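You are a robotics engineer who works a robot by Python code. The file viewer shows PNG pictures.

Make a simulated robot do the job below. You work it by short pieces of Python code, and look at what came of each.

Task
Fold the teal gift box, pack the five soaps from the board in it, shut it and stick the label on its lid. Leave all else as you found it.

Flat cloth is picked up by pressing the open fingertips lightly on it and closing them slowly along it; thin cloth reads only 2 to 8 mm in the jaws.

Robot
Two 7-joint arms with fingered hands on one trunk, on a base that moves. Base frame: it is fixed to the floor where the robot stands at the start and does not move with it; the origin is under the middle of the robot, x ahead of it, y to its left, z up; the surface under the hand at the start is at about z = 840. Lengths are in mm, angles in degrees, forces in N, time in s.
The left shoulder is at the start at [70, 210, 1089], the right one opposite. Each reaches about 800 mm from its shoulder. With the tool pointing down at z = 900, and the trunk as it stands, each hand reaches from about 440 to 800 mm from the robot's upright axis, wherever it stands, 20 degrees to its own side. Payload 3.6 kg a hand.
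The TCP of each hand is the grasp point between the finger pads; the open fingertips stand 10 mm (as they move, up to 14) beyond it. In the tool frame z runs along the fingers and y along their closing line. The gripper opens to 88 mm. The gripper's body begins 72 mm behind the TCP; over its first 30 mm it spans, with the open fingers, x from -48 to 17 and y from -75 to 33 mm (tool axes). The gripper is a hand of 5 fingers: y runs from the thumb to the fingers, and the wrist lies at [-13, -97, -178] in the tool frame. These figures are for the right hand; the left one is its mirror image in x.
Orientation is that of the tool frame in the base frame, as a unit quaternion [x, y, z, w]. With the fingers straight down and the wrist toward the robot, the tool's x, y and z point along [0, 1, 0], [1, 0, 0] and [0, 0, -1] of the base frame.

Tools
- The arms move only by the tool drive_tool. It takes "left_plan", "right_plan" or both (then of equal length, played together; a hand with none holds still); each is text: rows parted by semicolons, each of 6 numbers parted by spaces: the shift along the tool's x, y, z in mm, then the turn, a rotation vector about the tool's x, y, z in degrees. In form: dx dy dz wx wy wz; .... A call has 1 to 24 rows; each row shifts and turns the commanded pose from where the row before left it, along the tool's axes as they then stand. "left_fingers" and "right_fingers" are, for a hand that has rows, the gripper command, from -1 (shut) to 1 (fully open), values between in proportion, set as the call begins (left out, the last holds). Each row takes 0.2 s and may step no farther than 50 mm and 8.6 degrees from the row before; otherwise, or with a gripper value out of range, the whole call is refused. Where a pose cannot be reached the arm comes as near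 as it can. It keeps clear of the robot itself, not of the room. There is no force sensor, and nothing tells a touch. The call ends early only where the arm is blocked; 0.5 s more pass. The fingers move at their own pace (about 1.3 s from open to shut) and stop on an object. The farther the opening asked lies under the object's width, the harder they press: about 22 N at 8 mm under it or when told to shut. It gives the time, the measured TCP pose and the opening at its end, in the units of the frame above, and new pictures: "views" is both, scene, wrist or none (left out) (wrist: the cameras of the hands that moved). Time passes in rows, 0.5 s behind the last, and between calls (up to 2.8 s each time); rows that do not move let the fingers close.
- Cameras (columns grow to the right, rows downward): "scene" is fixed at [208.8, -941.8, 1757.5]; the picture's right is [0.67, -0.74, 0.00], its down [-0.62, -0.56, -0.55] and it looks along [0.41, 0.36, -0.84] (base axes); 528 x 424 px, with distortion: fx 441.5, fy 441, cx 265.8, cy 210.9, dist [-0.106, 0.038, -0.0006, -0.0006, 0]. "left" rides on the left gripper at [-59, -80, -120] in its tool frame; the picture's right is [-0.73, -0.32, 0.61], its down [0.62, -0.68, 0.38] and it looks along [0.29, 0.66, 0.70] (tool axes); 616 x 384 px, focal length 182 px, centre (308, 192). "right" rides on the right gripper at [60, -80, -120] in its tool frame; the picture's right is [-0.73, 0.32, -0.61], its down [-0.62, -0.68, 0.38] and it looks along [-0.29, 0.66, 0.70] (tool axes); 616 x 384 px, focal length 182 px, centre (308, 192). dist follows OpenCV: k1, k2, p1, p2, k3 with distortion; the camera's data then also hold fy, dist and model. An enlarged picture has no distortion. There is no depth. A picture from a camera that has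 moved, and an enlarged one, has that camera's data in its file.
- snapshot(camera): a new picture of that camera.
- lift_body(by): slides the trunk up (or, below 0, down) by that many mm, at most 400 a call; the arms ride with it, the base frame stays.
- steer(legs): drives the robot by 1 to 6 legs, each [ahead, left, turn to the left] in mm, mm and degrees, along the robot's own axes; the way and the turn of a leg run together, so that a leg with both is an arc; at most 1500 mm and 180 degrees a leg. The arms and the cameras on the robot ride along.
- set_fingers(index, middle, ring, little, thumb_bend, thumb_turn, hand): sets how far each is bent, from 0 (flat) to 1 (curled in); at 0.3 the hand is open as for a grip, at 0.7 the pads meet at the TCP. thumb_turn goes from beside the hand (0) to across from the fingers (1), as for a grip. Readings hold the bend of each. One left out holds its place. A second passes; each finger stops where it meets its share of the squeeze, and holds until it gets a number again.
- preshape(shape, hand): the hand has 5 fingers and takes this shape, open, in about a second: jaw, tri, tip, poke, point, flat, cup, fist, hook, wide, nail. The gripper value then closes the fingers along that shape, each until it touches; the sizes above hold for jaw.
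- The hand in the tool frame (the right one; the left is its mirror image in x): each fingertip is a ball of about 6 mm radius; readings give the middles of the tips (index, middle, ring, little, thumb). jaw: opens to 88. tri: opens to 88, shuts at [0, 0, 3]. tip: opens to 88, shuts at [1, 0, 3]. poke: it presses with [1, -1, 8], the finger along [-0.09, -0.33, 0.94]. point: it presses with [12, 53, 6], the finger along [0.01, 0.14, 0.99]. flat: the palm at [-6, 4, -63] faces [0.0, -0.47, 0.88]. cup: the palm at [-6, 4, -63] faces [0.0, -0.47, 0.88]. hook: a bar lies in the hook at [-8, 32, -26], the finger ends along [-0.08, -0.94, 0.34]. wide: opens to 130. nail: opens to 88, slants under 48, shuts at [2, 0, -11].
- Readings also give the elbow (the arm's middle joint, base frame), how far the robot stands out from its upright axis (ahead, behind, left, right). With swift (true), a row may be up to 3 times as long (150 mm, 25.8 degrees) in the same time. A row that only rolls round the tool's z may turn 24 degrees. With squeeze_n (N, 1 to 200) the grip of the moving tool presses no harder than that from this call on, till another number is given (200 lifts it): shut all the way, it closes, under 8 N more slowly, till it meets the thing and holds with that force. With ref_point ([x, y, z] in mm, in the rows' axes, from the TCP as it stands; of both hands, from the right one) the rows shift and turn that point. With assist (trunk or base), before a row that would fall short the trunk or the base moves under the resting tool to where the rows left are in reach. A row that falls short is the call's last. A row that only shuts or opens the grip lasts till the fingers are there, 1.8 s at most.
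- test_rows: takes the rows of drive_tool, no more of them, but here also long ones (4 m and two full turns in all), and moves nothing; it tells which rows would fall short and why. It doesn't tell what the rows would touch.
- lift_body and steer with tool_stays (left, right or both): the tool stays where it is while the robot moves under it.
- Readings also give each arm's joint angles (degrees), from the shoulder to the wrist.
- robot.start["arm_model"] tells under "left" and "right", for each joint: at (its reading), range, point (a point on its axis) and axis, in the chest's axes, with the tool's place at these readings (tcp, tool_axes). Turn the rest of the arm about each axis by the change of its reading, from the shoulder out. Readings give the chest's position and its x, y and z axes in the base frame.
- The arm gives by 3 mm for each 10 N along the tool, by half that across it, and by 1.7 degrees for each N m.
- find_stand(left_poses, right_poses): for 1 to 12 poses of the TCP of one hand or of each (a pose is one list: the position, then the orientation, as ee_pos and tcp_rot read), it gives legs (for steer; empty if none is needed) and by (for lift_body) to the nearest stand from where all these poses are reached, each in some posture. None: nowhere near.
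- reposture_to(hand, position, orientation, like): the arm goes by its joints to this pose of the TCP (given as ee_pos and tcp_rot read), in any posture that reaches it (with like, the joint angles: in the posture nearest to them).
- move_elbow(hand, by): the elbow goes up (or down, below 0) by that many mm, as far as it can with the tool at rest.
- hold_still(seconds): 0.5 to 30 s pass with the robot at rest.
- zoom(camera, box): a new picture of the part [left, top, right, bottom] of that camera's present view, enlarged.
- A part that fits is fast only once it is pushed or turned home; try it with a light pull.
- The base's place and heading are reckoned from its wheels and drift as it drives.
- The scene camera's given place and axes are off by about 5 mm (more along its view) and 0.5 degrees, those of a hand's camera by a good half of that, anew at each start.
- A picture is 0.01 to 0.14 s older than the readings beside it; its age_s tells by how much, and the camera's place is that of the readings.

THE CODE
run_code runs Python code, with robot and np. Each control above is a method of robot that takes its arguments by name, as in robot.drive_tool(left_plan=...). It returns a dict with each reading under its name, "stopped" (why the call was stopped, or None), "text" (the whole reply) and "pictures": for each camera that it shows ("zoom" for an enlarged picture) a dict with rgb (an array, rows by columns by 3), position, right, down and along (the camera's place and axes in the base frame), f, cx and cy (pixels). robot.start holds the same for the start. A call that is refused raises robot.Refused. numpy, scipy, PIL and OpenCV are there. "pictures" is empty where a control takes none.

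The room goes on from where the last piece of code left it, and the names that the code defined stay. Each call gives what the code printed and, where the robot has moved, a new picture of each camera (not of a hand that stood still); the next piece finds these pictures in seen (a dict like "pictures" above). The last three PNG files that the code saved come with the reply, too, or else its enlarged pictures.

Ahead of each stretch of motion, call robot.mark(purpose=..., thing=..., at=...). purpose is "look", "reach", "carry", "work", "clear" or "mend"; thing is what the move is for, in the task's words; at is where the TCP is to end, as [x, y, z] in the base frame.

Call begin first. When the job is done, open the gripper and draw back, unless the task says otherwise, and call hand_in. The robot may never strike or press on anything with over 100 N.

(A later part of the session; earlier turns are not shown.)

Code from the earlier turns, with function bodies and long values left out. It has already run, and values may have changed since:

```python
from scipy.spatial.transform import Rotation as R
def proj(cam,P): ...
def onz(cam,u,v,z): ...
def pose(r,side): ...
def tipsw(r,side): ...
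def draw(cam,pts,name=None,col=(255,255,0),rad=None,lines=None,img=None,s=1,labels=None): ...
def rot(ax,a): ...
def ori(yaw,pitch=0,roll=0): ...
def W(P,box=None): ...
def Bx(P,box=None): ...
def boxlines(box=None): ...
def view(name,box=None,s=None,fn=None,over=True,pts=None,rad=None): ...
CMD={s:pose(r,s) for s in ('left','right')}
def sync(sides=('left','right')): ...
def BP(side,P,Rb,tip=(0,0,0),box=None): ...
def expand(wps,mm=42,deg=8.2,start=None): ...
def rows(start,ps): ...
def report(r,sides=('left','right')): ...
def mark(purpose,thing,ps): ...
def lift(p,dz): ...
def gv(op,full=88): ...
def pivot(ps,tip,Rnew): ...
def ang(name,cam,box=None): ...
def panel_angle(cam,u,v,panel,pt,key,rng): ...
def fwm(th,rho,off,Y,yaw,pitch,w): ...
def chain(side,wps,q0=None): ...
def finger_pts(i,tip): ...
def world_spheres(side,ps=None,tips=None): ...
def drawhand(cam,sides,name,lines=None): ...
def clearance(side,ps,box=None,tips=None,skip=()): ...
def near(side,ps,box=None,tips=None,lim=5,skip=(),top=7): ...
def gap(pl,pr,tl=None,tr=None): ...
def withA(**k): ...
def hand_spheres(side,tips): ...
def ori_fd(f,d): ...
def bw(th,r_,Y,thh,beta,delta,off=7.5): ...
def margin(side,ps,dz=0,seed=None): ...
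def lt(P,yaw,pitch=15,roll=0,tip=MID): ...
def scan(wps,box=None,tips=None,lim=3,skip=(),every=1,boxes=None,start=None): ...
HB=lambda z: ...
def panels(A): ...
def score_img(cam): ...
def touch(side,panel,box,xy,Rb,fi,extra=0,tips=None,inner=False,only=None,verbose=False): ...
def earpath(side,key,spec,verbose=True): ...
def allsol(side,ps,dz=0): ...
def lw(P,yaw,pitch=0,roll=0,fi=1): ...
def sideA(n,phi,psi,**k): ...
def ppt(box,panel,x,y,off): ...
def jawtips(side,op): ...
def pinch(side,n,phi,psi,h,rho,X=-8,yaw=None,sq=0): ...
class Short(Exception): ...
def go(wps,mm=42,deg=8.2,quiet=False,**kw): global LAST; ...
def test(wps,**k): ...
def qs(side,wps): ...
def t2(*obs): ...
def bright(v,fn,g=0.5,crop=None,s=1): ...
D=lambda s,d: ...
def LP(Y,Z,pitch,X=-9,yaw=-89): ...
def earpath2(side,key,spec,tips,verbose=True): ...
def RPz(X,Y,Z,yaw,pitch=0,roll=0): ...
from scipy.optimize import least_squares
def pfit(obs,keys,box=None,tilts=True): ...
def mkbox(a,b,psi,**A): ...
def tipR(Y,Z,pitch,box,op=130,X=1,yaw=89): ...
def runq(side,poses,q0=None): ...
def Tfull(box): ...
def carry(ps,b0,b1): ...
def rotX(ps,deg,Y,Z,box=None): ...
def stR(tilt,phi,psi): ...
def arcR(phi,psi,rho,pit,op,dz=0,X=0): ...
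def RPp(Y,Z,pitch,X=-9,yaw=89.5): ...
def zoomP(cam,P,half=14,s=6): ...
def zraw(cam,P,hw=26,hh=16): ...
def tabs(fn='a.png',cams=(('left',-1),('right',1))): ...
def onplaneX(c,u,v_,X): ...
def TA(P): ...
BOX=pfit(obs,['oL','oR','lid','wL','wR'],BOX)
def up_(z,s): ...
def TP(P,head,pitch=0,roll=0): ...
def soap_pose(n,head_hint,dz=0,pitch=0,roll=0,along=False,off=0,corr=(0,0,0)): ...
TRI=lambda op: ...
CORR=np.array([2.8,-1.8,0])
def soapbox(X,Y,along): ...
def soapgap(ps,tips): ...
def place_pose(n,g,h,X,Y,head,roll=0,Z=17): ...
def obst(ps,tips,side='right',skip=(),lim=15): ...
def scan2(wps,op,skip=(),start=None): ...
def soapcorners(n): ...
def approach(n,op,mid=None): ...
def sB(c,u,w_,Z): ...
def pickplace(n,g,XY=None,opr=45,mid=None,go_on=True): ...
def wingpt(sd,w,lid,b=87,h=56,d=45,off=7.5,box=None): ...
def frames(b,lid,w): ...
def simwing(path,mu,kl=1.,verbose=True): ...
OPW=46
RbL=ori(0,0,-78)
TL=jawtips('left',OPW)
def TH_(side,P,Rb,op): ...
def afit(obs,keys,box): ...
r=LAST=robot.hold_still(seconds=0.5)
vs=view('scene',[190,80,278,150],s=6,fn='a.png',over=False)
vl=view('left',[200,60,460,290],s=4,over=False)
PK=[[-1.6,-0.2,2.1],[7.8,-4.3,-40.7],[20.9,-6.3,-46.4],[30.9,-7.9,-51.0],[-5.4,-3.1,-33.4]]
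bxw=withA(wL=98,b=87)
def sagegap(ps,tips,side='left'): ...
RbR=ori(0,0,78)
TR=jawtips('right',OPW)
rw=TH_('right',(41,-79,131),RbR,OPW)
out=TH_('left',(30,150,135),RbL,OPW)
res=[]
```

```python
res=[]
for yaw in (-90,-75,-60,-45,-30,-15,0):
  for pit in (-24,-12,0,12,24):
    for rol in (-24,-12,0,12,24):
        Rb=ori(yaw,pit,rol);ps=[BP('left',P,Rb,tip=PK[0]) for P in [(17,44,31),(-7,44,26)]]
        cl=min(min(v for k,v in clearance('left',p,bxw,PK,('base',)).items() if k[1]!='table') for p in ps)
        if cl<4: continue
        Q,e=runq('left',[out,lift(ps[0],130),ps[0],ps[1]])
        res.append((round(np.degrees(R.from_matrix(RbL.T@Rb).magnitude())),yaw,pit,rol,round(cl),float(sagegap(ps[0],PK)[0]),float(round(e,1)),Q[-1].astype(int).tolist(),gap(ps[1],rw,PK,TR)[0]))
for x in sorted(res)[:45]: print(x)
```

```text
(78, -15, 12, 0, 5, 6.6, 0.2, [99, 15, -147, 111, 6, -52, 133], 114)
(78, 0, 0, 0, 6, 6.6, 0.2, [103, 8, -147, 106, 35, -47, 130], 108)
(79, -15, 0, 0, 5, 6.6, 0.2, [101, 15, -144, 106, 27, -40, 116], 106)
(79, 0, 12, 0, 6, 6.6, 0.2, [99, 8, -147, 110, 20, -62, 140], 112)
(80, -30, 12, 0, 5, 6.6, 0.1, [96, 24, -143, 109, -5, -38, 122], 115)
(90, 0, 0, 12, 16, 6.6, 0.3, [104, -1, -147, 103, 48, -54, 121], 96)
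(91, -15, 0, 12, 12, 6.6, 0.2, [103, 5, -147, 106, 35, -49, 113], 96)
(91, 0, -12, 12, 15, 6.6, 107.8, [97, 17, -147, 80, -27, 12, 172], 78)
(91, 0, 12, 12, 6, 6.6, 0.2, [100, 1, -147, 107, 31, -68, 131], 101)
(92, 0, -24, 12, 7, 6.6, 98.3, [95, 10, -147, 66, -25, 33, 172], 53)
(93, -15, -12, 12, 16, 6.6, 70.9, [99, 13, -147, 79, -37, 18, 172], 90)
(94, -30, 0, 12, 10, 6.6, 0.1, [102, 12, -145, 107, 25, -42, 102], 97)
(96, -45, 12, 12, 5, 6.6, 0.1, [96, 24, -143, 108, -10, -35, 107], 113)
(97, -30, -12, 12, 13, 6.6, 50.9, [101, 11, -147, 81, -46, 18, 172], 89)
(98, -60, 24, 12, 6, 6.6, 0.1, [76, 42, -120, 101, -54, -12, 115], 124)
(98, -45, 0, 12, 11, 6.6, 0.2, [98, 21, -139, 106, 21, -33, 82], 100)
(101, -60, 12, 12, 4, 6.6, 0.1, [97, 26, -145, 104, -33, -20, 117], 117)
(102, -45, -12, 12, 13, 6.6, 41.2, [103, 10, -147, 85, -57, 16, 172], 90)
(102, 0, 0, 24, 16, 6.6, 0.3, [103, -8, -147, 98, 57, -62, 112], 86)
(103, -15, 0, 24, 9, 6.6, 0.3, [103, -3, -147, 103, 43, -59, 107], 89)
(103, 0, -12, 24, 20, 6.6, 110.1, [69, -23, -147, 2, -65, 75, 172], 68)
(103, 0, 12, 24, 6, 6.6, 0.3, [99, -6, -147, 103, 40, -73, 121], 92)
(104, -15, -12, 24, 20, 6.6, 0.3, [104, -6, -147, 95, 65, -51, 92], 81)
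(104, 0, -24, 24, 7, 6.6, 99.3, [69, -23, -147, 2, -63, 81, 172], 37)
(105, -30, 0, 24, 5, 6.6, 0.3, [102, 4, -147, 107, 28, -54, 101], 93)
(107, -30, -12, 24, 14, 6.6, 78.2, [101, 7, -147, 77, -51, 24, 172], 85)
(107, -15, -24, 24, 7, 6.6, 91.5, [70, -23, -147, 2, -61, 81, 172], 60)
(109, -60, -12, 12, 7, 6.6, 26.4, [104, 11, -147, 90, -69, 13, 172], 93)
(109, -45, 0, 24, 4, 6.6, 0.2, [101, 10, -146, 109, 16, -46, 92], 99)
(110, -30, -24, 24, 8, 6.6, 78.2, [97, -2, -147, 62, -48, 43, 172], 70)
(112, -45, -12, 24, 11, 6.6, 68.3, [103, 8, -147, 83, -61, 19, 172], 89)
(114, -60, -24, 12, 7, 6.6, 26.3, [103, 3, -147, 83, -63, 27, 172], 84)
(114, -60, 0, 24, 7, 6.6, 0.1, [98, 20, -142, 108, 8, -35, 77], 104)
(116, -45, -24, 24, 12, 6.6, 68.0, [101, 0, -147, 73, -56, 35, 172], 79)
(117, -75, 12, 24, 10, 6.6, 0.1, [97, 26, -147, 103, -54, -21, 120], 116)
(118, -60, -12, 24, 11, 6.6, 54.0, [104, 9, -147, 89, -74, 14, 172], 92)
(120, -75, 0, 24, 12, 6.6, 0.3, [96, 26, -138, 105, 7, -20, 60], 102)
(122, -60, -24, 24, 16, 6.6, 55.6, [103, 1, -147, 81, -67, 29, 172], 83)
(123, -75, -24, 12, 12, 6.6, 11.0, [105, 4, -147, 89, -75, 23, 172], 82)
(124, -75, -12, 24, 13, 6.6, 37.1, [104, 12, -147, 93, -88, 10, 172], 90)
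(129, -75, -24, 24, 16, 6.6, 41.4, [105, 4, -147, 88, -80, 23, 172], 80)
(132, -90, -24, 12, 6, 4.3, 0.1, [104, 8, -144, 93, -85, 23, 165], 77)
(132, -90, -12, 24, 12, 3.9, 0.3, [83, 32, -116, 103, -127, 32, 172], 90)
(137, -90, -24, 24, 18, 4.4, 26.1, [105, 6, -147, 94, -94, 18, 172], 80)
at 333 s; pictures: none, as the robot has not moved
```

```python
print('shoulders B',[Bx(np.array(LAST['chest position'])+np.array(LAST['chest axes']).T@np.array([67.6,s*211.7,0])).round() for s in (1,-1)])
RbP=ori(-18,6,7);PP=lambda P:BP('left',P,RbP,tip=PK[0])
rel=[dict(left=TH_('left',(39,82,133),RbL,OPW),n=2),dict(left=TH_('left',(33,100,132),RbL,OPW)),dict(left=TH_('left',(30,135,135),RbL,OPW))]
upR=lift(CMD['right'],100)
sw1=rel[:2]+[dict(left=rel[2]['left'],right=lift(CMD['right'],35)),dict(left=BP('left',(10,165,165),ori(-3,1,-62)),right=upR),
     dict(left=BP('left',(-22,115,200),ori(-12,4,-20)),right=BP('right',(-15,-175,150),ori(0,0,32)))]
stR=TH_('right',(106,-148,130),RbR,OPW)
sw2=[dict(left=PP((-15,55,150)),right=BP('right',(60,-215,145),ori(0,0,60))),dict(left=PP((12,44,75)),right=TH_('right',(108,-185,137),RbR,OPW)),dict(left=PP((17,44,31)),right=stR,n=2)]
scan(sw1,box=bxw,tips=dict(left=TL),lim=4,skip=('base',))
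st=dict(left=sw1[-1]['left'],right=sw1[-1]['right']);print('--');scan(sw2,box=bxw,tips=dict(left=PK,right=TR),lim=8,skip=('base',),start=st)
for ps in expand(sw2,start=st)['right']:
    o=obst(ps,TR,lim=25)
    if o: print(o)
test(sw1+sw2)
print(*runq('left',[w['left'] for w in sw1+sw2]));print(*runq('right',[w['right'] for w in sw1+sw2 if 'right' in w]+[rw]))
```

```text
shoulders B [array([-442.,  172.,  399.]), array([-409., -250.,  400.])]
 row 1 left: thumb1/wL -6, thumbtip/wL -5 | right: indextip/table -6, thumbtip/table -4, middletip/table -2
 row 2 left: thumb1/wL -6, thumbtip/wL -5 | right: indextip/table -6, thumbtip/table -4, middletip/table -2
 row 3 left: thumbtip/wL -4, indextip/lid 3, middletip/lid 4 | right: indextip/table -6, thumbtip/table -4, middletip/table -2
--
 row 6 left: little1/wL 6, palm/wL 7, little2/wL 7
 row 9 right: thumb1/wR 4, thumbtip/wR 4
{'disp': (24, 'wrist'), 'label': (21, 'wrist'), 'sheet': (44, 'middle1')}
{'label': (18, 'wrist'), 'sheet': (42, 'middle1')}
{'label': (19, 'wrist'), 'sheet': (41, 'middle1')}
left 21 rows: left hand would fall short: row 19, 20, 21 (row 19: the arm would meet the other arm; short by 10.0 mm and 0.0 degrees; another posture of the arm reaches the last pose; with assist the robot looks for a place from which the rows are in reach)
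right 21 rows: every row is in reach
[[  56.   47.  -84.   83.    9.   20.  137.]
 [  55.   49.  -84.   84.    9.   23.  137.]
 [  56.   53.  -85.   82.    9.   27.  139.]
 [  77.   66. -104.  101.   -7.   17.  151.]
 [ 129.   45. -147.  124.   44.  -21.  100.]
 [ 118.   22. -139.  123.   36.  -49.  104.]
 [ 105.   18. -139.  111.   27.  -48.  107.]
 [  98.   16. -140.  104.   22.  -47.  109.]] 0.296793051345162
[[  92.   14. -127.  103.   45.  -72.  110.]
 [ 100.   17. -123.  110.   52.  -75.  107.]
 [ 102.   68. -126.  127.   33.  -32.  108.]
 [  89.   67. -122.   99.   38.   13.  112.]
 [  76.   49. -115.   71.   47.   35.  119.]
 [  73.   46. -111.   73.   50.   31.  113.]
 [  58.   50.  -90.   93.   66.   14.   83.]] 0.18537150029789018
at 333 s; pictures: scene
```

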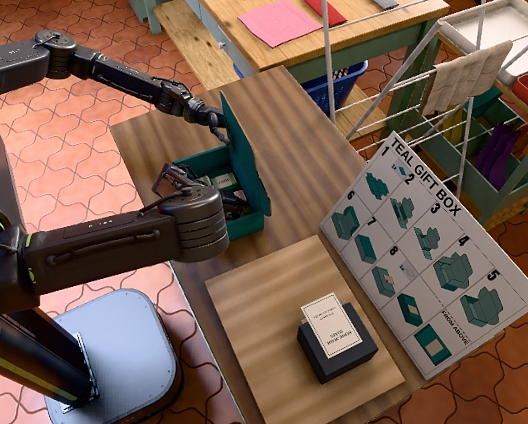

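```python
def test2(wps,start=None):
    ex=expand(wps,start=start);n=len(next(iter(ex.values())));step=int(np.ceil(n/24))
    t=robot.test_rows(**{s+'_plan':rows(CMD[s],ps[::-1][::step][::-1]) for s,ps in ex.items()})['text'].split('\n')[0];print(n,'rows:',t[:500]);return t.startswith('every row')
RbR=ori(0,0,71);stR=TH_('right',(106,-148,130),RbR,OPW);rw=TH_('right',(41,-79,131),RbR,OPW)
print(near('right',BP('right',(69,-66,133),RbR),withA(wR=165,b=89),jawtips('right',14),lim=12,top=12))
sw1=rel[:2]+[dict(left=rel[2]['left'],right=lift(CMD['right'],35)),dict(left=BP('left',(-25,160,140),ori(-4,1,-55)),right=upR),
     dict(left=BP('left',(-48,85,135),ori(-14,5,-12)),right=BP('right',(-15,-185,150),ori(0,0,40)))]
sw2=[dict(left=PP((-8,46,100)),right=BP('right',(70,-210,145),ori(0,0,62))),dict(left=PP((14,42,62)),right=TH_('right',(108,-180,141),RbR,OPW)),dict(left=PP((17,42,31)),right=stR,n=2)]
scan(sw1,box=bxw,tips=dict(left=TL),lim=6,skip=('base',))
st=dict(left=sw1[-1]['left'],right=sw1[-1]['right']);print('--');scan(sw2,box=bxw,tips=dict(left=PK,right=TR),lim=8,skip=('base',),start=st)
print(near('left',st['left'],bxw,jawtips('left',88),lim=20),'|',near('right',st['right'],bxw,jawtips('right',88),lim=20))
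for ps in expand(sw2,start=st)['right']:
    o=obst(ps,TR,lim=40)
    if o: print(o)
test2(sw1+sw2)
print(*runq('left',[w['left'] for w in sw1+sw2]))
c,r_,nm=world_spheres('right',stR,TR);print([(n,rr) for n,rr in zip(nm,r_) if n in('wrist','camera','body')])
```

```text
littletip/lid -3, indextip/lid -1, middletip/lid -1, ringtip/lid -1, thumbtip/wR 0, littletip/wR 0, ringtip/wR 6, index1/lid 7, index1/wR 7, middletip/wR 8, palm/lid 8, palm/wR 8
 row 1 left: thumb1/wL -6, thumbtip/wL -5 | right: indextip/table -6, thumbtip/table -4, middletip/table -2
 row 2 left: thumb1/wL -6, thumbtip/wL -5 | right: indextip/table -6, thumbtip/table -4, middletip/table -2
 row 3 left: thumbtip/wL -4, indextip/lid 3, middletip/lid 4 | right: indextip/table -6, thumbtip/table -4, middletip/table -2
--
 row 7 right: thumb1/wR 3, thumbtip/wR 4
ring2/wL 5, ringtip/wL 5, middle2/wL 6, middletip/wL 6, middle1/wL 8, ring1/wL 13, littletip/wL 15 | 
{'sheet': (45, 'middle1')}
{'sheet': (43, 'middle1')}
{'sheet': (42, 'middle1')}
21 rows: every row is in reach
[[  56.   47.  -84.   83.    9.   20.  137.]
 [  55.   49.  -84.   84.    9.   23.  137.]
 [  56.   53.  -85.   82.    9.   27.  139.]
 [  83.   69. -114.  109.  -13.   10.  151.]
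 [ 119.   35. -147.  128.   18.  -35.  123.]
 [ 115.   12. -146.  117.   27.  -46.  119.]
 [ 108.   10. -147.  109.   24.  -44.  119.]
 [ 102.   10. -147.  104.   21.  -44.  119.]] 0.296793051345162
[('wrist', np.float64(58.0)), ('camera', np.float64(22.0))]
at 333 s; pictures: scene
```

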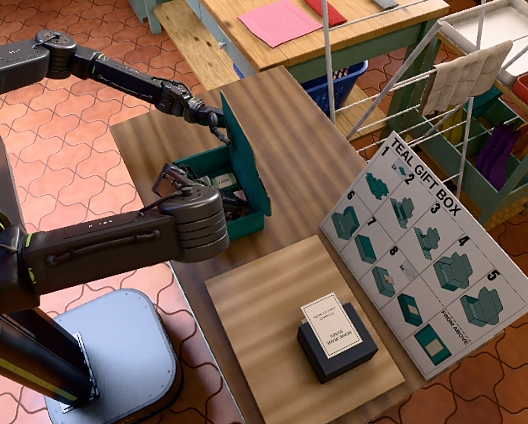

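```python
sw1[-1]['left']=BP('left',(-52,70,130),ori(-14,5,-10))
mark('clear','left wing of the lid',sw1[-1]['left'])
r=go(sw1,left_fingers=gv(OPW))
vs=view('scene',[160,70,300,260],s=5,over=False);draw(vs,None,'a.png',lines=[l-CORR for l in boxlines(bxw)])
vl=view('left',s=1.8,over=False);draw(vl,tipsw(r,'left'),'b.png',lines=boxlines(bxw),rad=6)
vr=view('right',s=1.8,over=False);draw(vr,tipsw(r,'right'),'c.png',lines=boxlines(bxw),rad=6)
```

```text
left t 337.4 tcpB [-50.5  71.7 133.4] ypr [-13.8   5.1 -10.2] err [1.5 1.7 3.4] 0.3deg open 46.5 
  q [116.9, 34.2, -143.6, 129.3, 21.1, -40.0, 120.4] elbowB [-208.  347.  497.] bend [0.49, 0.49, 0.49, 0.49, 0.49, 1.0] 
  tips [[-4.9, 28.6, 3.1], [9.2, 29.5, 3.0], [23.6, 28.7, -0.4], [36.2, 30.6, -10.1], [0.4, -29.7, 3.9]] 
  tipsB [[-23.7, 60.1, 133.7], [-19.5, 73.4, 131.4], [-17.1, 88.0, 132.1], [-12.7, 101.5, 139.6], [-79.0, 77.9, 126.9]]
right t 337.4 tcpB [ -14.  -187.4  152.8] ypr [-0.2 -0.4 40.2] err [ 1.  -2.4  2.8] 0.4deg open 68.4 
  q [100.9, 72.3, -126.9, 125.6, 32.8, -21.5, 108.0] elbowB [-271. -527.  402.] bend [0.38, 0.39, 0.95, 0.96, 0.39, 0.98] 
  tips [[7.0, 40.0, 2.8], [-7.8, 40.6, 2.8], [-20.5, -6.6, -47.1], [-31.6, -6.9, -51.7], [-0.5, -41.5, 2.0]] 
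  tipsB [[26.0, -180.2, 155.0], [26.6, -191.5, 145.4], [-20.4, -233.5, 175.5], [-20.7, -244.9, 171.9], [-55.5, -186.5, 151.2]]
at 337 s; pictures: scene, right, left, a.png, b.png, c.png
```

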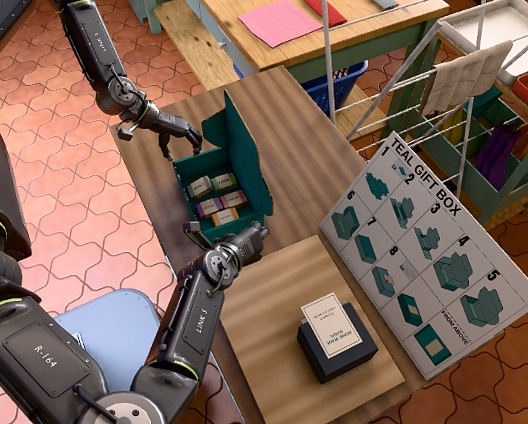

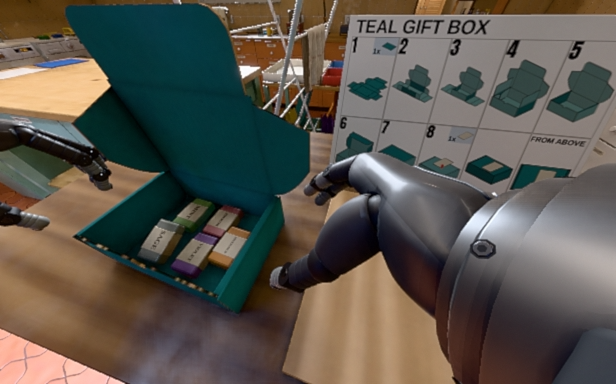

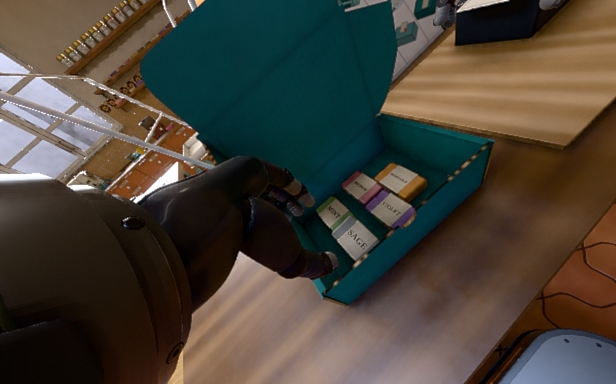

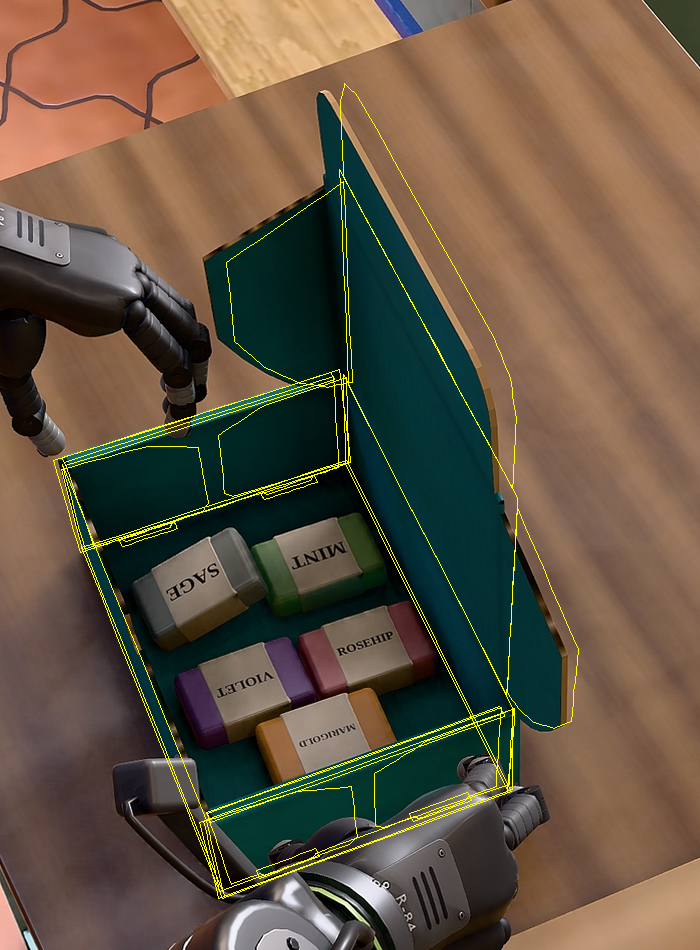

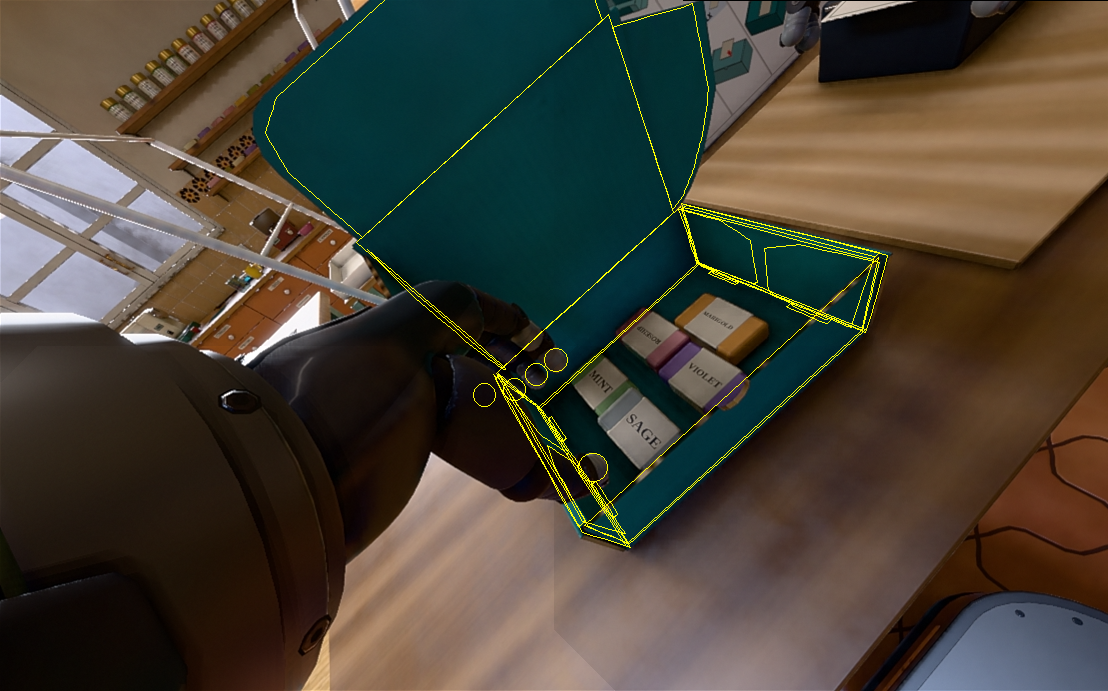

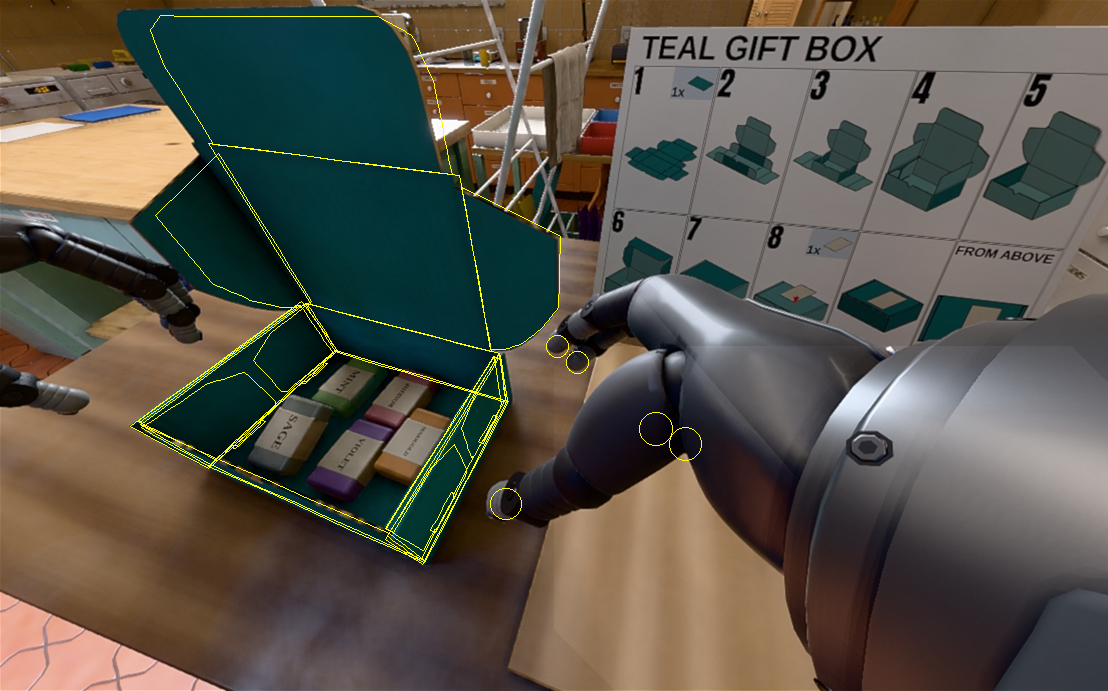

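```python
obs=[(vs,326,188,'wL',281,102,0),(vs,204,259,'wL',260,163,0),(vs,216,340,'wL',208,163,0),(vs,503,513,'wR',281,-102,0),(vs,565,655,'wR',260,-163,0),(vs,563,727,'wR',208,-163,0),
(vr,131,219,'wL',260,163,0),(vr,462,187,'wR',281,-102,0),(vr,561,237,'wR',260,-163,0),(vr,558,307,'wR',208,-163,0)]
b1=afit(obs,['b','lid','wL','wR'],withA(wL=92))
b1=afit(obs,['lid','wL','wR'],withA(wL=92,b=87))
z1=view('right',[130,190,260,290],s=6,over=False);bright(z1,'a.png',0.7)
z2=view('left',[305,160,435,270],s=6,over=False);bright(z2,'b.png',0.7)
z3=view('scene',[180,165,250,225],s=6,over=False);bright(z3,'c.png',0.7)
```

```text
res mm [1.6 0.9 2.  0.3 2.2 1.3 2.1 5.2 2.5 2.5]
{'b': np.float64(93.4), 'lid': np.float64(-5.9), 'wL': np.float64(92.6), 'wR': np.float64(-4.0)}
res mm [1.7 2.7 4.5 0.4 0.7 2.2 5.2 5.  3.2 1.4]
{'lid': np.float64(3.8), 'wL': np.float64(87.3), 'wR': np.float64(-1.2)}
at 337 s; pictures: a.png, b.png, c.png
```

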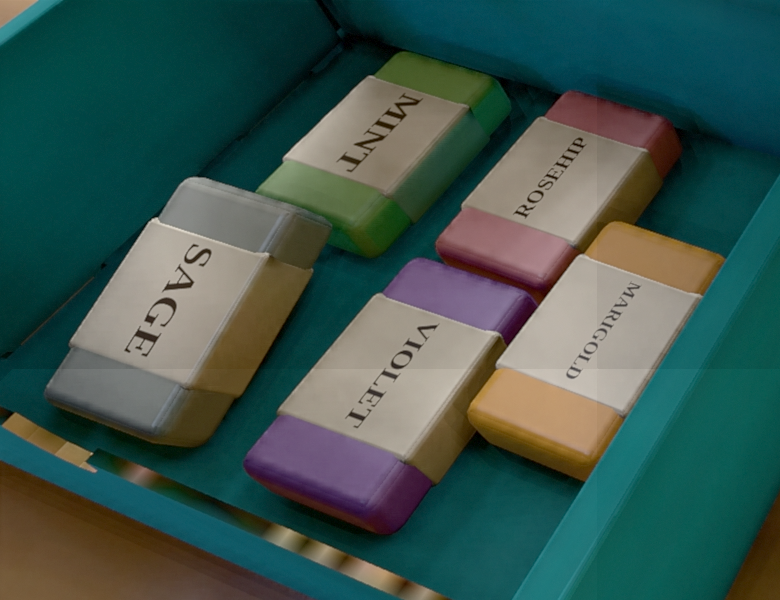

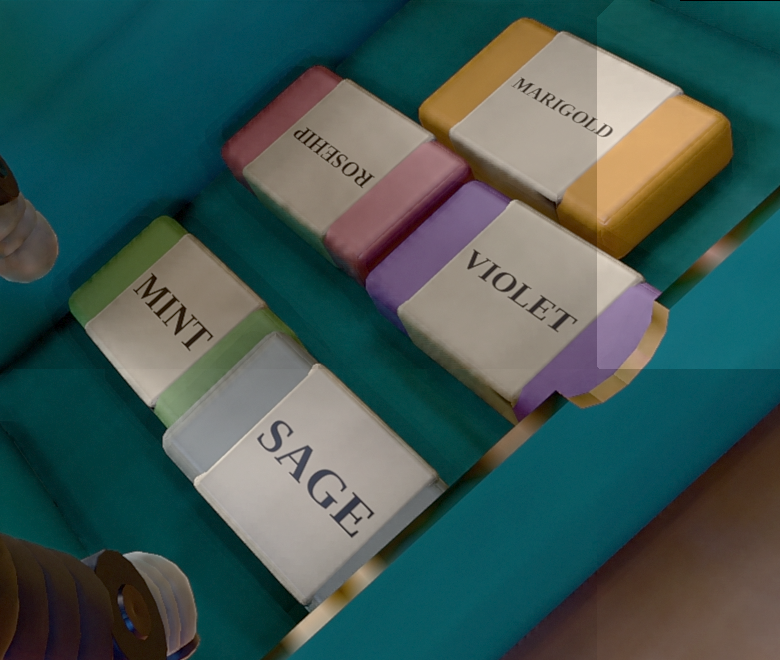

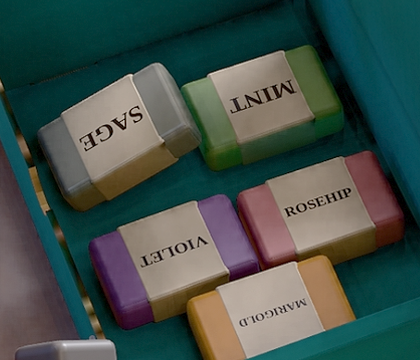

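```python
def tri3(obs):
    def res(P): return np.concatenate([(proj(c,P-(CORR if sc else 0))[0]-[u,w_])*np.linalg.norm(c['position']-P)/c['f'] for c,u,w_,sc in obs])
    s=least_squares(res,W((0,0,50)));return Bx(s.x).round(1),np.abs(s.fun).max().round(1)
for a,b,c in [((152,219),(195,481),(131,75)),((268,254),(317,366),(161,134)),((183,386),(437,479),(93,181)),((70,345),(305,605),(62,113))]:
    print('sage',tri3([(z1,*a,0),(z2,*b,0),(z3,*c,1)]))
for a,b,c in [((283,158),(152,405),(208,74)),((394,194),(263,307),(233,140)),((470,106),(189,235),(308,115))]:
    print('mint',tri3([(z1,*a,0),(z2,*b,0),(z3,*c,1)]))
z4=view('right',[60,70,180,180],s=6,over=False);bright(z4,'a.png',0.6)
z5=view('scene',[195,90,255,155],s=6,over=False);bright(z5,'b.png',0.6)
z6=view('left',[170,110,300,230],s=6,over=False);bright(z6,'c.png',0.6)
```

```text
sage (array([-15.9,  69.7,  32.7]), np.float64(1.6))
sage (array([-14.4,  32.2,  32.9]), np.float64(2.1))
sage (array([-47.6,  30.7,  23.1]), np.float64(2.2))
sage (array([-48.3,  69.4,  22. ]), np.float64(2.0))
mint (array([16.6, 66.9, 19.1]), np.float64(0.9))
mint (array([16.6, 28.5, 17.9]), np.float64(1.7))
mint (array([49.7, 27.9, 19.5]), np.float64(1.3))
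at 337 s; pictures: a.png, b.png, c.png
```

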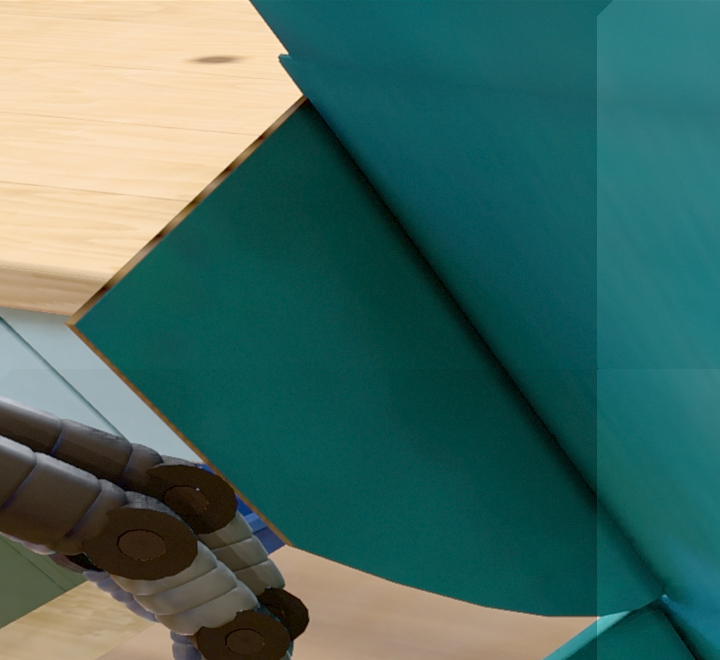

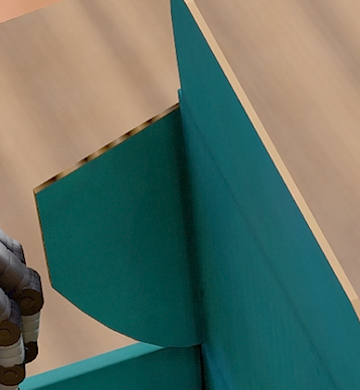

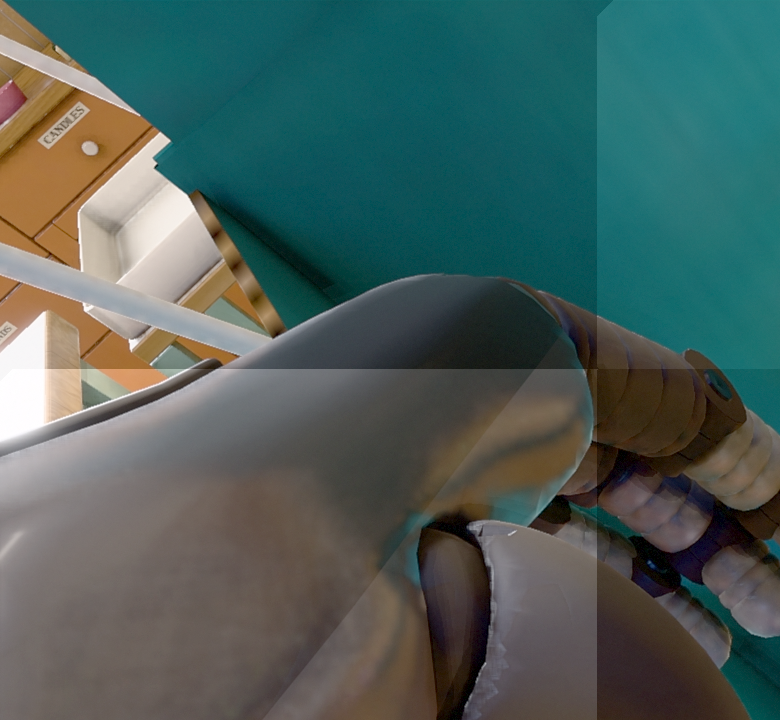

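```python
print('hinge top',tri3([(z4,305,99,0),(z5,179,106,1),(z6,203,195,0)]))
print('tip top',tri3([(z4,76,325,0),(z5,36,193,1)]))
print('tip low',tri3([(z4,290,544,0),(z5,52,287,1)]))
print('lid corner',tri3([(z4,280,56,0),(z5,179,90,1),(z6,155,160,0)]))
print('hinge low',tri3([(z4,665,597,0),(z5,201,343,1)]))
for k in [(281,102),(260,163),(208,163)]: print(k,ppt(withA(wL=90,lid=3,b=87),'wL',*k,-1.5).round(1))
```

```text
hinge top (array([ 71.5, 101.5, 209.8]), np.float64(2.4))
tip top (array([ 11.5,  98.6, 189.2]), np.float64(2.1))
tip low (array([ 10.9,  97. , 139.2]), np.float64(2.2))
lid corner (array([ 72.7, 102.1, 217.7]), np.float64(2.0))
hinge low (array([71.8, 99.8, 75.6]), np.float64(0.3))
(281, 102) [ 77.2 100.5 208.7]
(260, 163) [ 16.2 100.5 187.7]
(208, 163) [ 16.2 100.5 135.7]
at 337 s; pictures: none, as the robot has not moved
```

```python
BOX['A'].update(wL=92.5,b=88,lid=3,wR=-2);sync()
stR=TH_('right',(102,-148,130),RbR,OPW)
sw2=[dict(left=PP((-12,48,98)),right=BP('right',(70,-210,145),ori(0,0,62))),dict(left=PP((14,45,62)),right=TH_('right',(104,-180,141),RbR,OPW)),dict(left=PP((17,46,34)),right=stR,n=2)]
scan(sw2,tips=dict(left=PK,right=TR),lim=5,skip=('base',))
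mark('mend','sage soap resting on the mint',sw2[-1]['left'])
robot.preshape(shape='poke',hand='left');LAST=robot.preshape(shape='jaw',hand='right')
r=go(sw2,right_fingers=gv(OPW))
vs=view('scene',[160,70,300,260],s=5,over=False);draw(vs,np.vstack([tipsw(r,'right'),tipsw(r,'left')[:1]])-CORR,'a.png',lines=[l-CORR for l in boxlines()],rad=6)
z2=view('left',[200,150,440,340],s=4,over=False);bright(z2,'b.png',0.7)
```

```text
row 7 right: thumb1/wR 4, thumbtip/wR 4
left t 342.0 tcpB [14.  46.1 35.3] ypr [-18.1   5.9   7.5] err [-3.4 -1.2 -1. ] 0.5deg open 0.1 
  q [87.7, 26.0, -125.2, 106.3, 22.2, -53.6, 92.3] elbowB [-166.  303.  372.] bend [0.71, 0.93, 0.95, 0.96, 1.0, 1.0] 
  tips [[-1.8, 0.2, 1.4], [8.3, -2.8, -39.0], [21.4, -6.0, -45.4], [31.4, -7.1, -52.1], [-4.8, -3.0, -33.7]] 
  tipsB [[13.8, 44.4, 33.7], [8.6, 51.2, 74.6], [8.7, 64.0, 82.3], [9.8, 73.2, 90.1], [5.1, 39.4, 67.6]]
right t 342.0 tcpB [ 132.1 -150.5  128.7] ypr [-0.3 -0.  70.9] err [ 1.1 -1.1 -1.8] 0.3deg open 45.4 
  q [74.8, 49.2, -109.2, 78.6, 44.4, 21.2, 113.3] elbowB [-182. -445.  332.] bend [0.5, 0.48, 0.48, 0.49, 0.5, 1.0] 
  tips [[4.9, 27.7, 3.2], [-9.5, 29.9, 3.8], [-23.4, 30.1, 1.2], [-35.8, 30.9, -10.1], [-0.6, -29.8, 1.7]] 
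  tipsB [[159.8, -146.0, 132.3], [162.0, -150.2, 118.5], [162.1, -157.2, 106.2], [162.9, -171.9, 98.2], [102.3, -149.0, 127.6]]
at 342 s; pictures: scene, right, left, a.png, b.png
```

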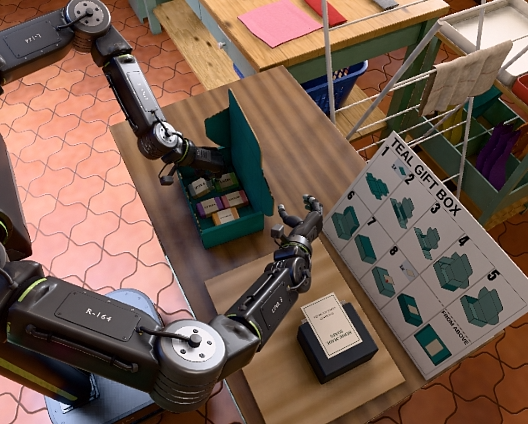

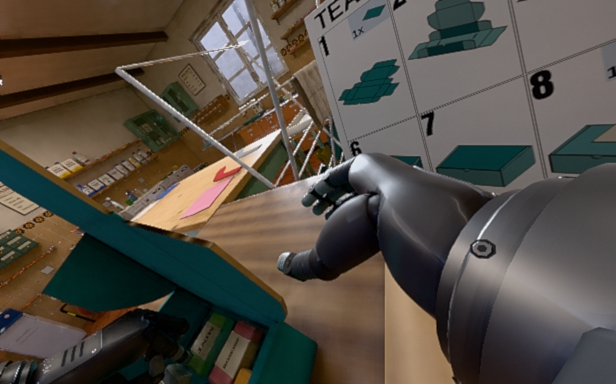

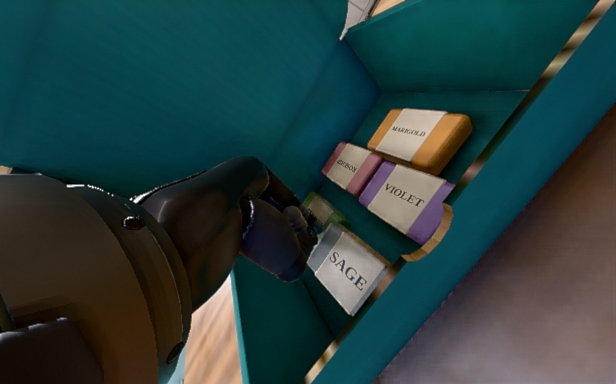

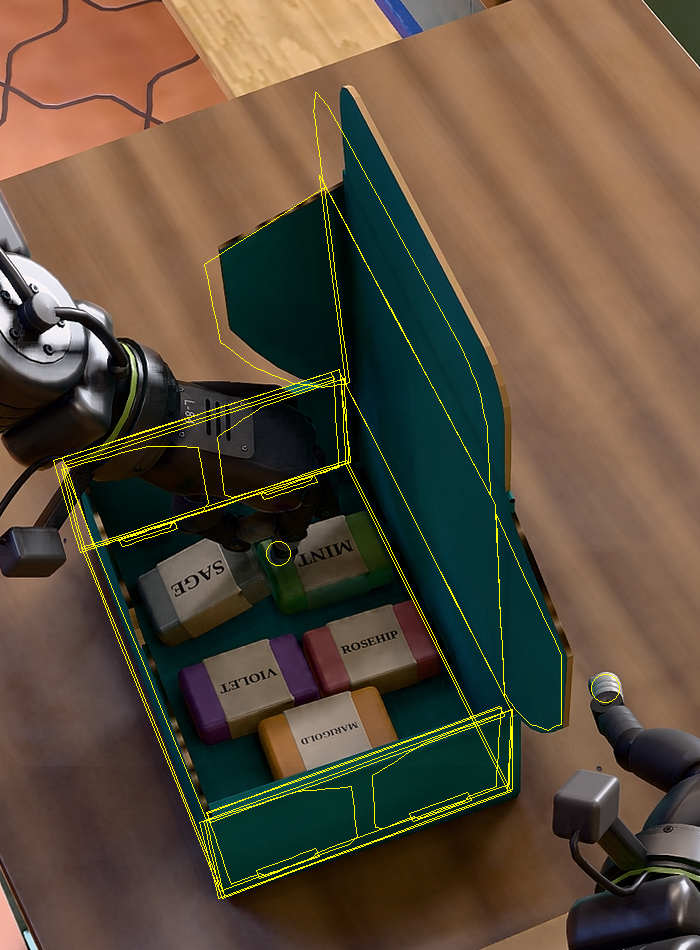

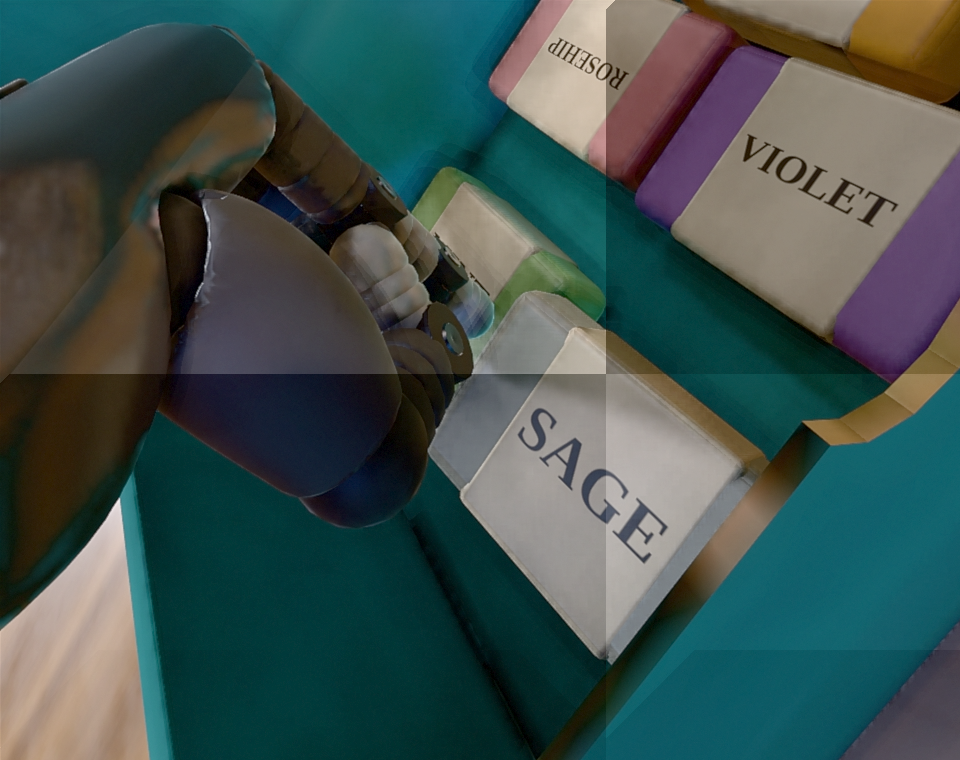

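```python
z3=view('scene',[165,140,280,255],s=6,over=False);bright(z3,'a.png',0.6)
obs=[(vs,343,184,'wL',281,102,0),(vs,219,248,'wL',260,163,0),(vs,230,329,'wL',208,163,0),(vs,516,511,'wR',281,-102,0),(vs,571,653,'wR',260,-163,0),(vs,568,726,'wR',208,-163,0)]
b1=afit(obs,['lid','wL','wR'],withA(b=87))
print(near('left',pose(r,'left'),b1,None,lim=12))
print([sB(vs,u,w_,21).round(1).tolist() for u,w_ in [(269,717),(359,689)]],[sB(z3,0,0,0)])
print('sage band',[Bx(onz(z2,u,w_,839.8+Z)).round(1).tolist() for u,w_,Z in [(462,490,33),(574,328,33),(742,470,23),(605,658,22.5)]])
print('mint band',[Bx(onz(z2,u,w_,839.8+20)).round(1).tolist() for u,w_ in [(535,250),(463,183)]])
```

```text
res mm [1.9 0.9 1.6 2.2 0.7 1.7]
{'lid': np.float64(0.8), 'wL': np.float64(90.6), 'wR': np.float64(2.1)}

[[-21.7, -37.0, 21.0], [24.0, -39.1, 21.0]] [array([-61.65, 257.77,   0.  ])]
sage band [[-12.2, 70.3, 33.0], [-12.5, 32.4, 33.0], [-45.5, 32.7, 23.0], [-45.7, 70.9, 22.5]]
mint band [[18.5, 28.9, 20.0], [53.3, 28.2, 20.0]]
at 342 s; pictures: a.png
```

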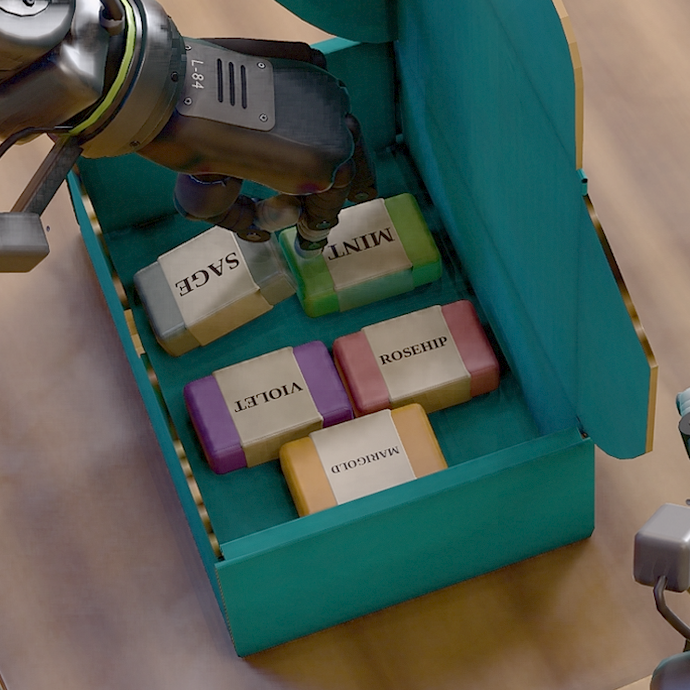

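```python
w=[dict(left=D('left',(-5,1,-2.5))),dict(left=D('left',(-10.5,1,-2.5))),dict(left=D('left',(-10.5,1,-2.5))),dict(left=D('left',(-7,2,12))),dict(left=D('left',(-22,3,13)))]
mark('mend','sage soap resting on the mint',w[-1]['left'])
r=go(w)
z3=view('scene',[165,140,280,255],s=6,over=False);bright(z3,'a.png',0.6)
z2=view('left',[200,150,440,340],s=4,over=False);bright(z2,'b.png',0.7)
```

```text
left t 343.7 tcpB [-4.5 48.8 48.4] ypr [-18.2   6.    7.5] err [ 0.1 -1.5 -0.9] 0.6deg open 0.1 
  q [88.6, 28.4, -124.5, 112.2, 21.7, -57.3, 92.5] elbowB [-174.  315.  376.] bend [0.71, 0.93, 0.95, 0.96, 1.0, 1.0] 
  tips [[-1.8, 0.2, 1.4], [8.3, -2.8, -39.0], [21.4, -6.0, -45.4], [31.4, -7.1, -52.1], [-4.8, -3.0, -33.7]] 
  tipsB [[-4.7, 47.1, 46.8], [-10.0, 53.9, 87.6], [-9.9, 66.7, 95.3], [-8.8, 75.9, 103.1], [-13.5, 42.1, 80.7]]
at 344 s; pictures: scene, left, a.png, b.png
```

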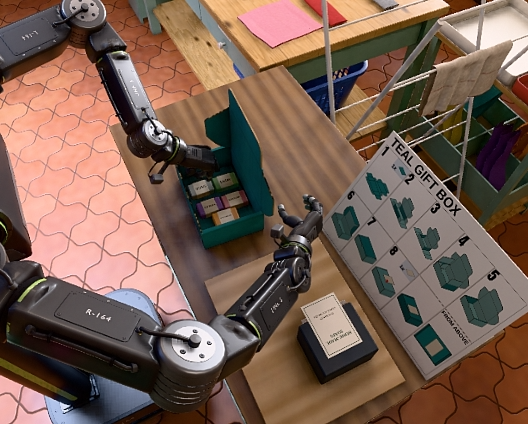

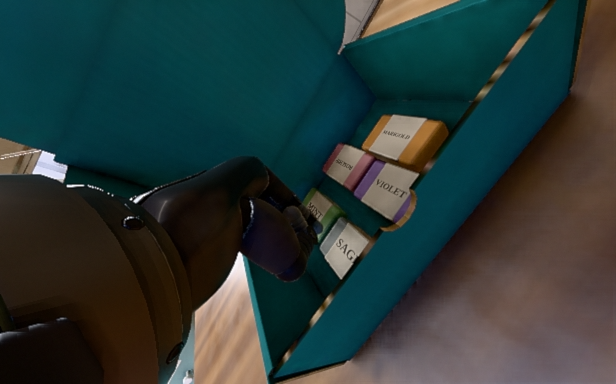

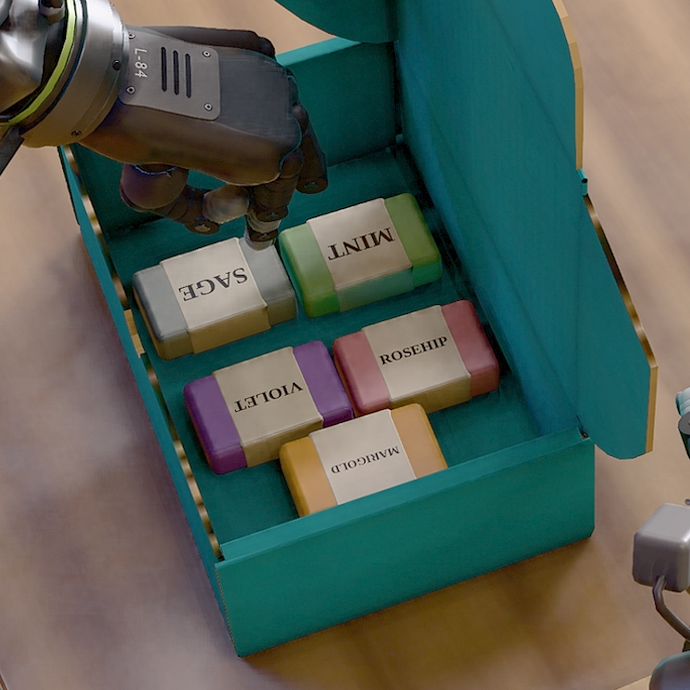

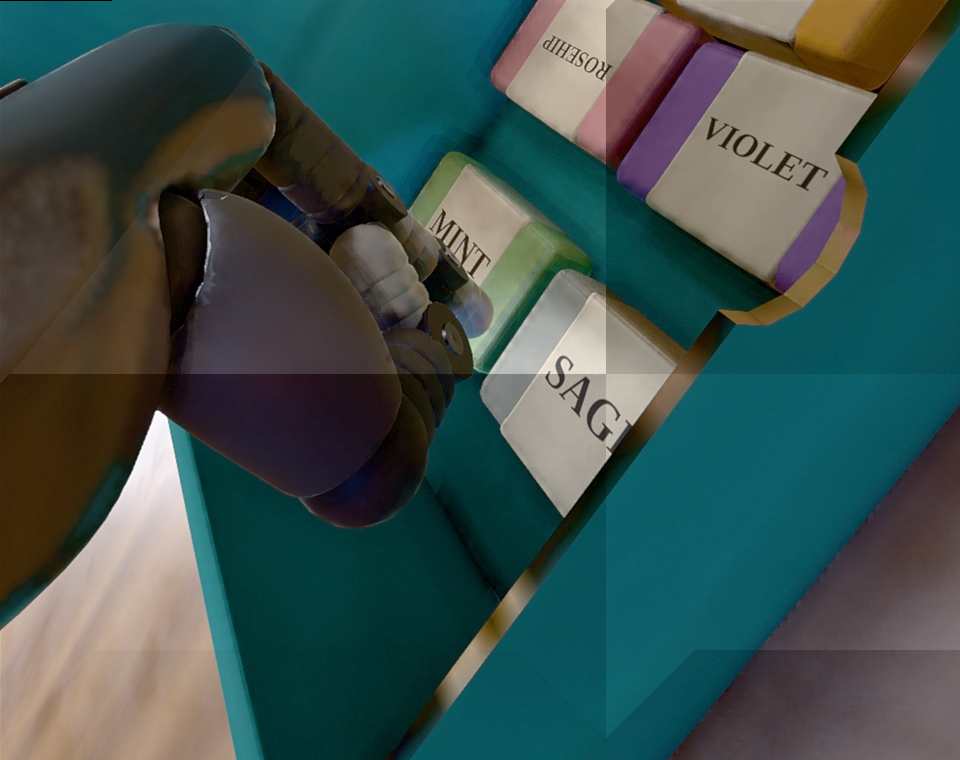

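```python
hold=D('left',(-5,0,-27))
BOX['O']=W((1.7,0,0));BOX['psi']-=0.9;BOX['A'].update(wL=91,b=87,lid=1,wR=0)
print(near('left',hold,None,None,lim=12,skip=('base',)))
sync(['right'])
mark('work','box, held down for the right wing',hold)
r=go([dict(left=lift(hold,9)),dict(left=hold,n=2)])
wpathR=[(62,-147,129),(41,-140,126),(32,-128,126),(31,-112,128),(34,-96,131),(41,-79,132)]
w=[dict(right=TH_('right',P,RbR,OPW),mm=20) for P in wpathR]
print([gap(CMD['left'],x['right'],None,TR)[0] for x in w])
if 3<(Bx(pose(r,'left')[0])-Bx(hold[0]))[2]<10:
    mark('work','right wing of the lid',w[-1]['right']);r=go(w)
vs=view('scene',[160,70,300,260],s=5,over=False);draw(vs,None,'a.png',lines=[l-CORR for l in boxlines(withA(wR=130,b=90,lid=1))],rad=6)
vr=view('right',s=1.8,over=False);draw(vr,tipsw(r,'right'),'c.png',lines=boxlines(withA(wR=130,b=90,lid=1)),rad=6)
```

```text
thumb0/f 2, thumb1/f 4
left t 344.7 tcpB [-11.4  48.4  29.1] ypr [-17.1   6.4   7.5] err [ 0.7 -1.7  6.8] 0.6deg open 0.1 
  q [85.0, 28.1, -124.4, 110.4, 18.0, -57.3, 93.5] elbowB [-182.  309.  359.] bend [0.71, 0.93, 0.95, 0.96, 1.0, 1.0] 
  tips [[-2.0, -0.6, 1.4], [8.3, -2.8, -39.0], [21.4, -6.0, -45.4], [31.4, -7.1, -52.1], [-4.8, -3.0, -33.7]] 
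  tipsB [[-12.3, 46.8, 27.4], [-17.2, 53.6, 68.3], [-17.4, 66.4, 76.0], [-16.4, 75.6, 83.7], [-20.5, 41.7, 61.3]]
[180, 166, 152, 137, 124, 112]
right t 347.2 tcpB [ 65.4 -81.6 131.2] ypr [ 0.7  0.6 70.7] err [-4.6 -1.2 -1.3] 0.4deg open 48.2 
  q [46.3, 50.4, -71.9, 98.0, 54.1, -2.6, 84.8] elbowB [-225. -455.  258.] bend [0.5, 0.48, 0.48, 0.49, 0.47, 0.99] 
  tips [[4.9, 27.7, 3.2], [-9.5, 29.9, 3.8], [-23.4, 30.1, 1.2], [-35.8, 30.9, -10.1], [0.1, -32.3, 1.5]] 
  tipsB [[93.1, -76.9, 134.9], [95.3, -81.1, 121.1], [95.6, -88.2, 108.8], [96.4, -102.9, 100.9], [33.1, -80.2, 130.7]]
at 347 s; pictures: scene, right, left, a.png, c.png
```

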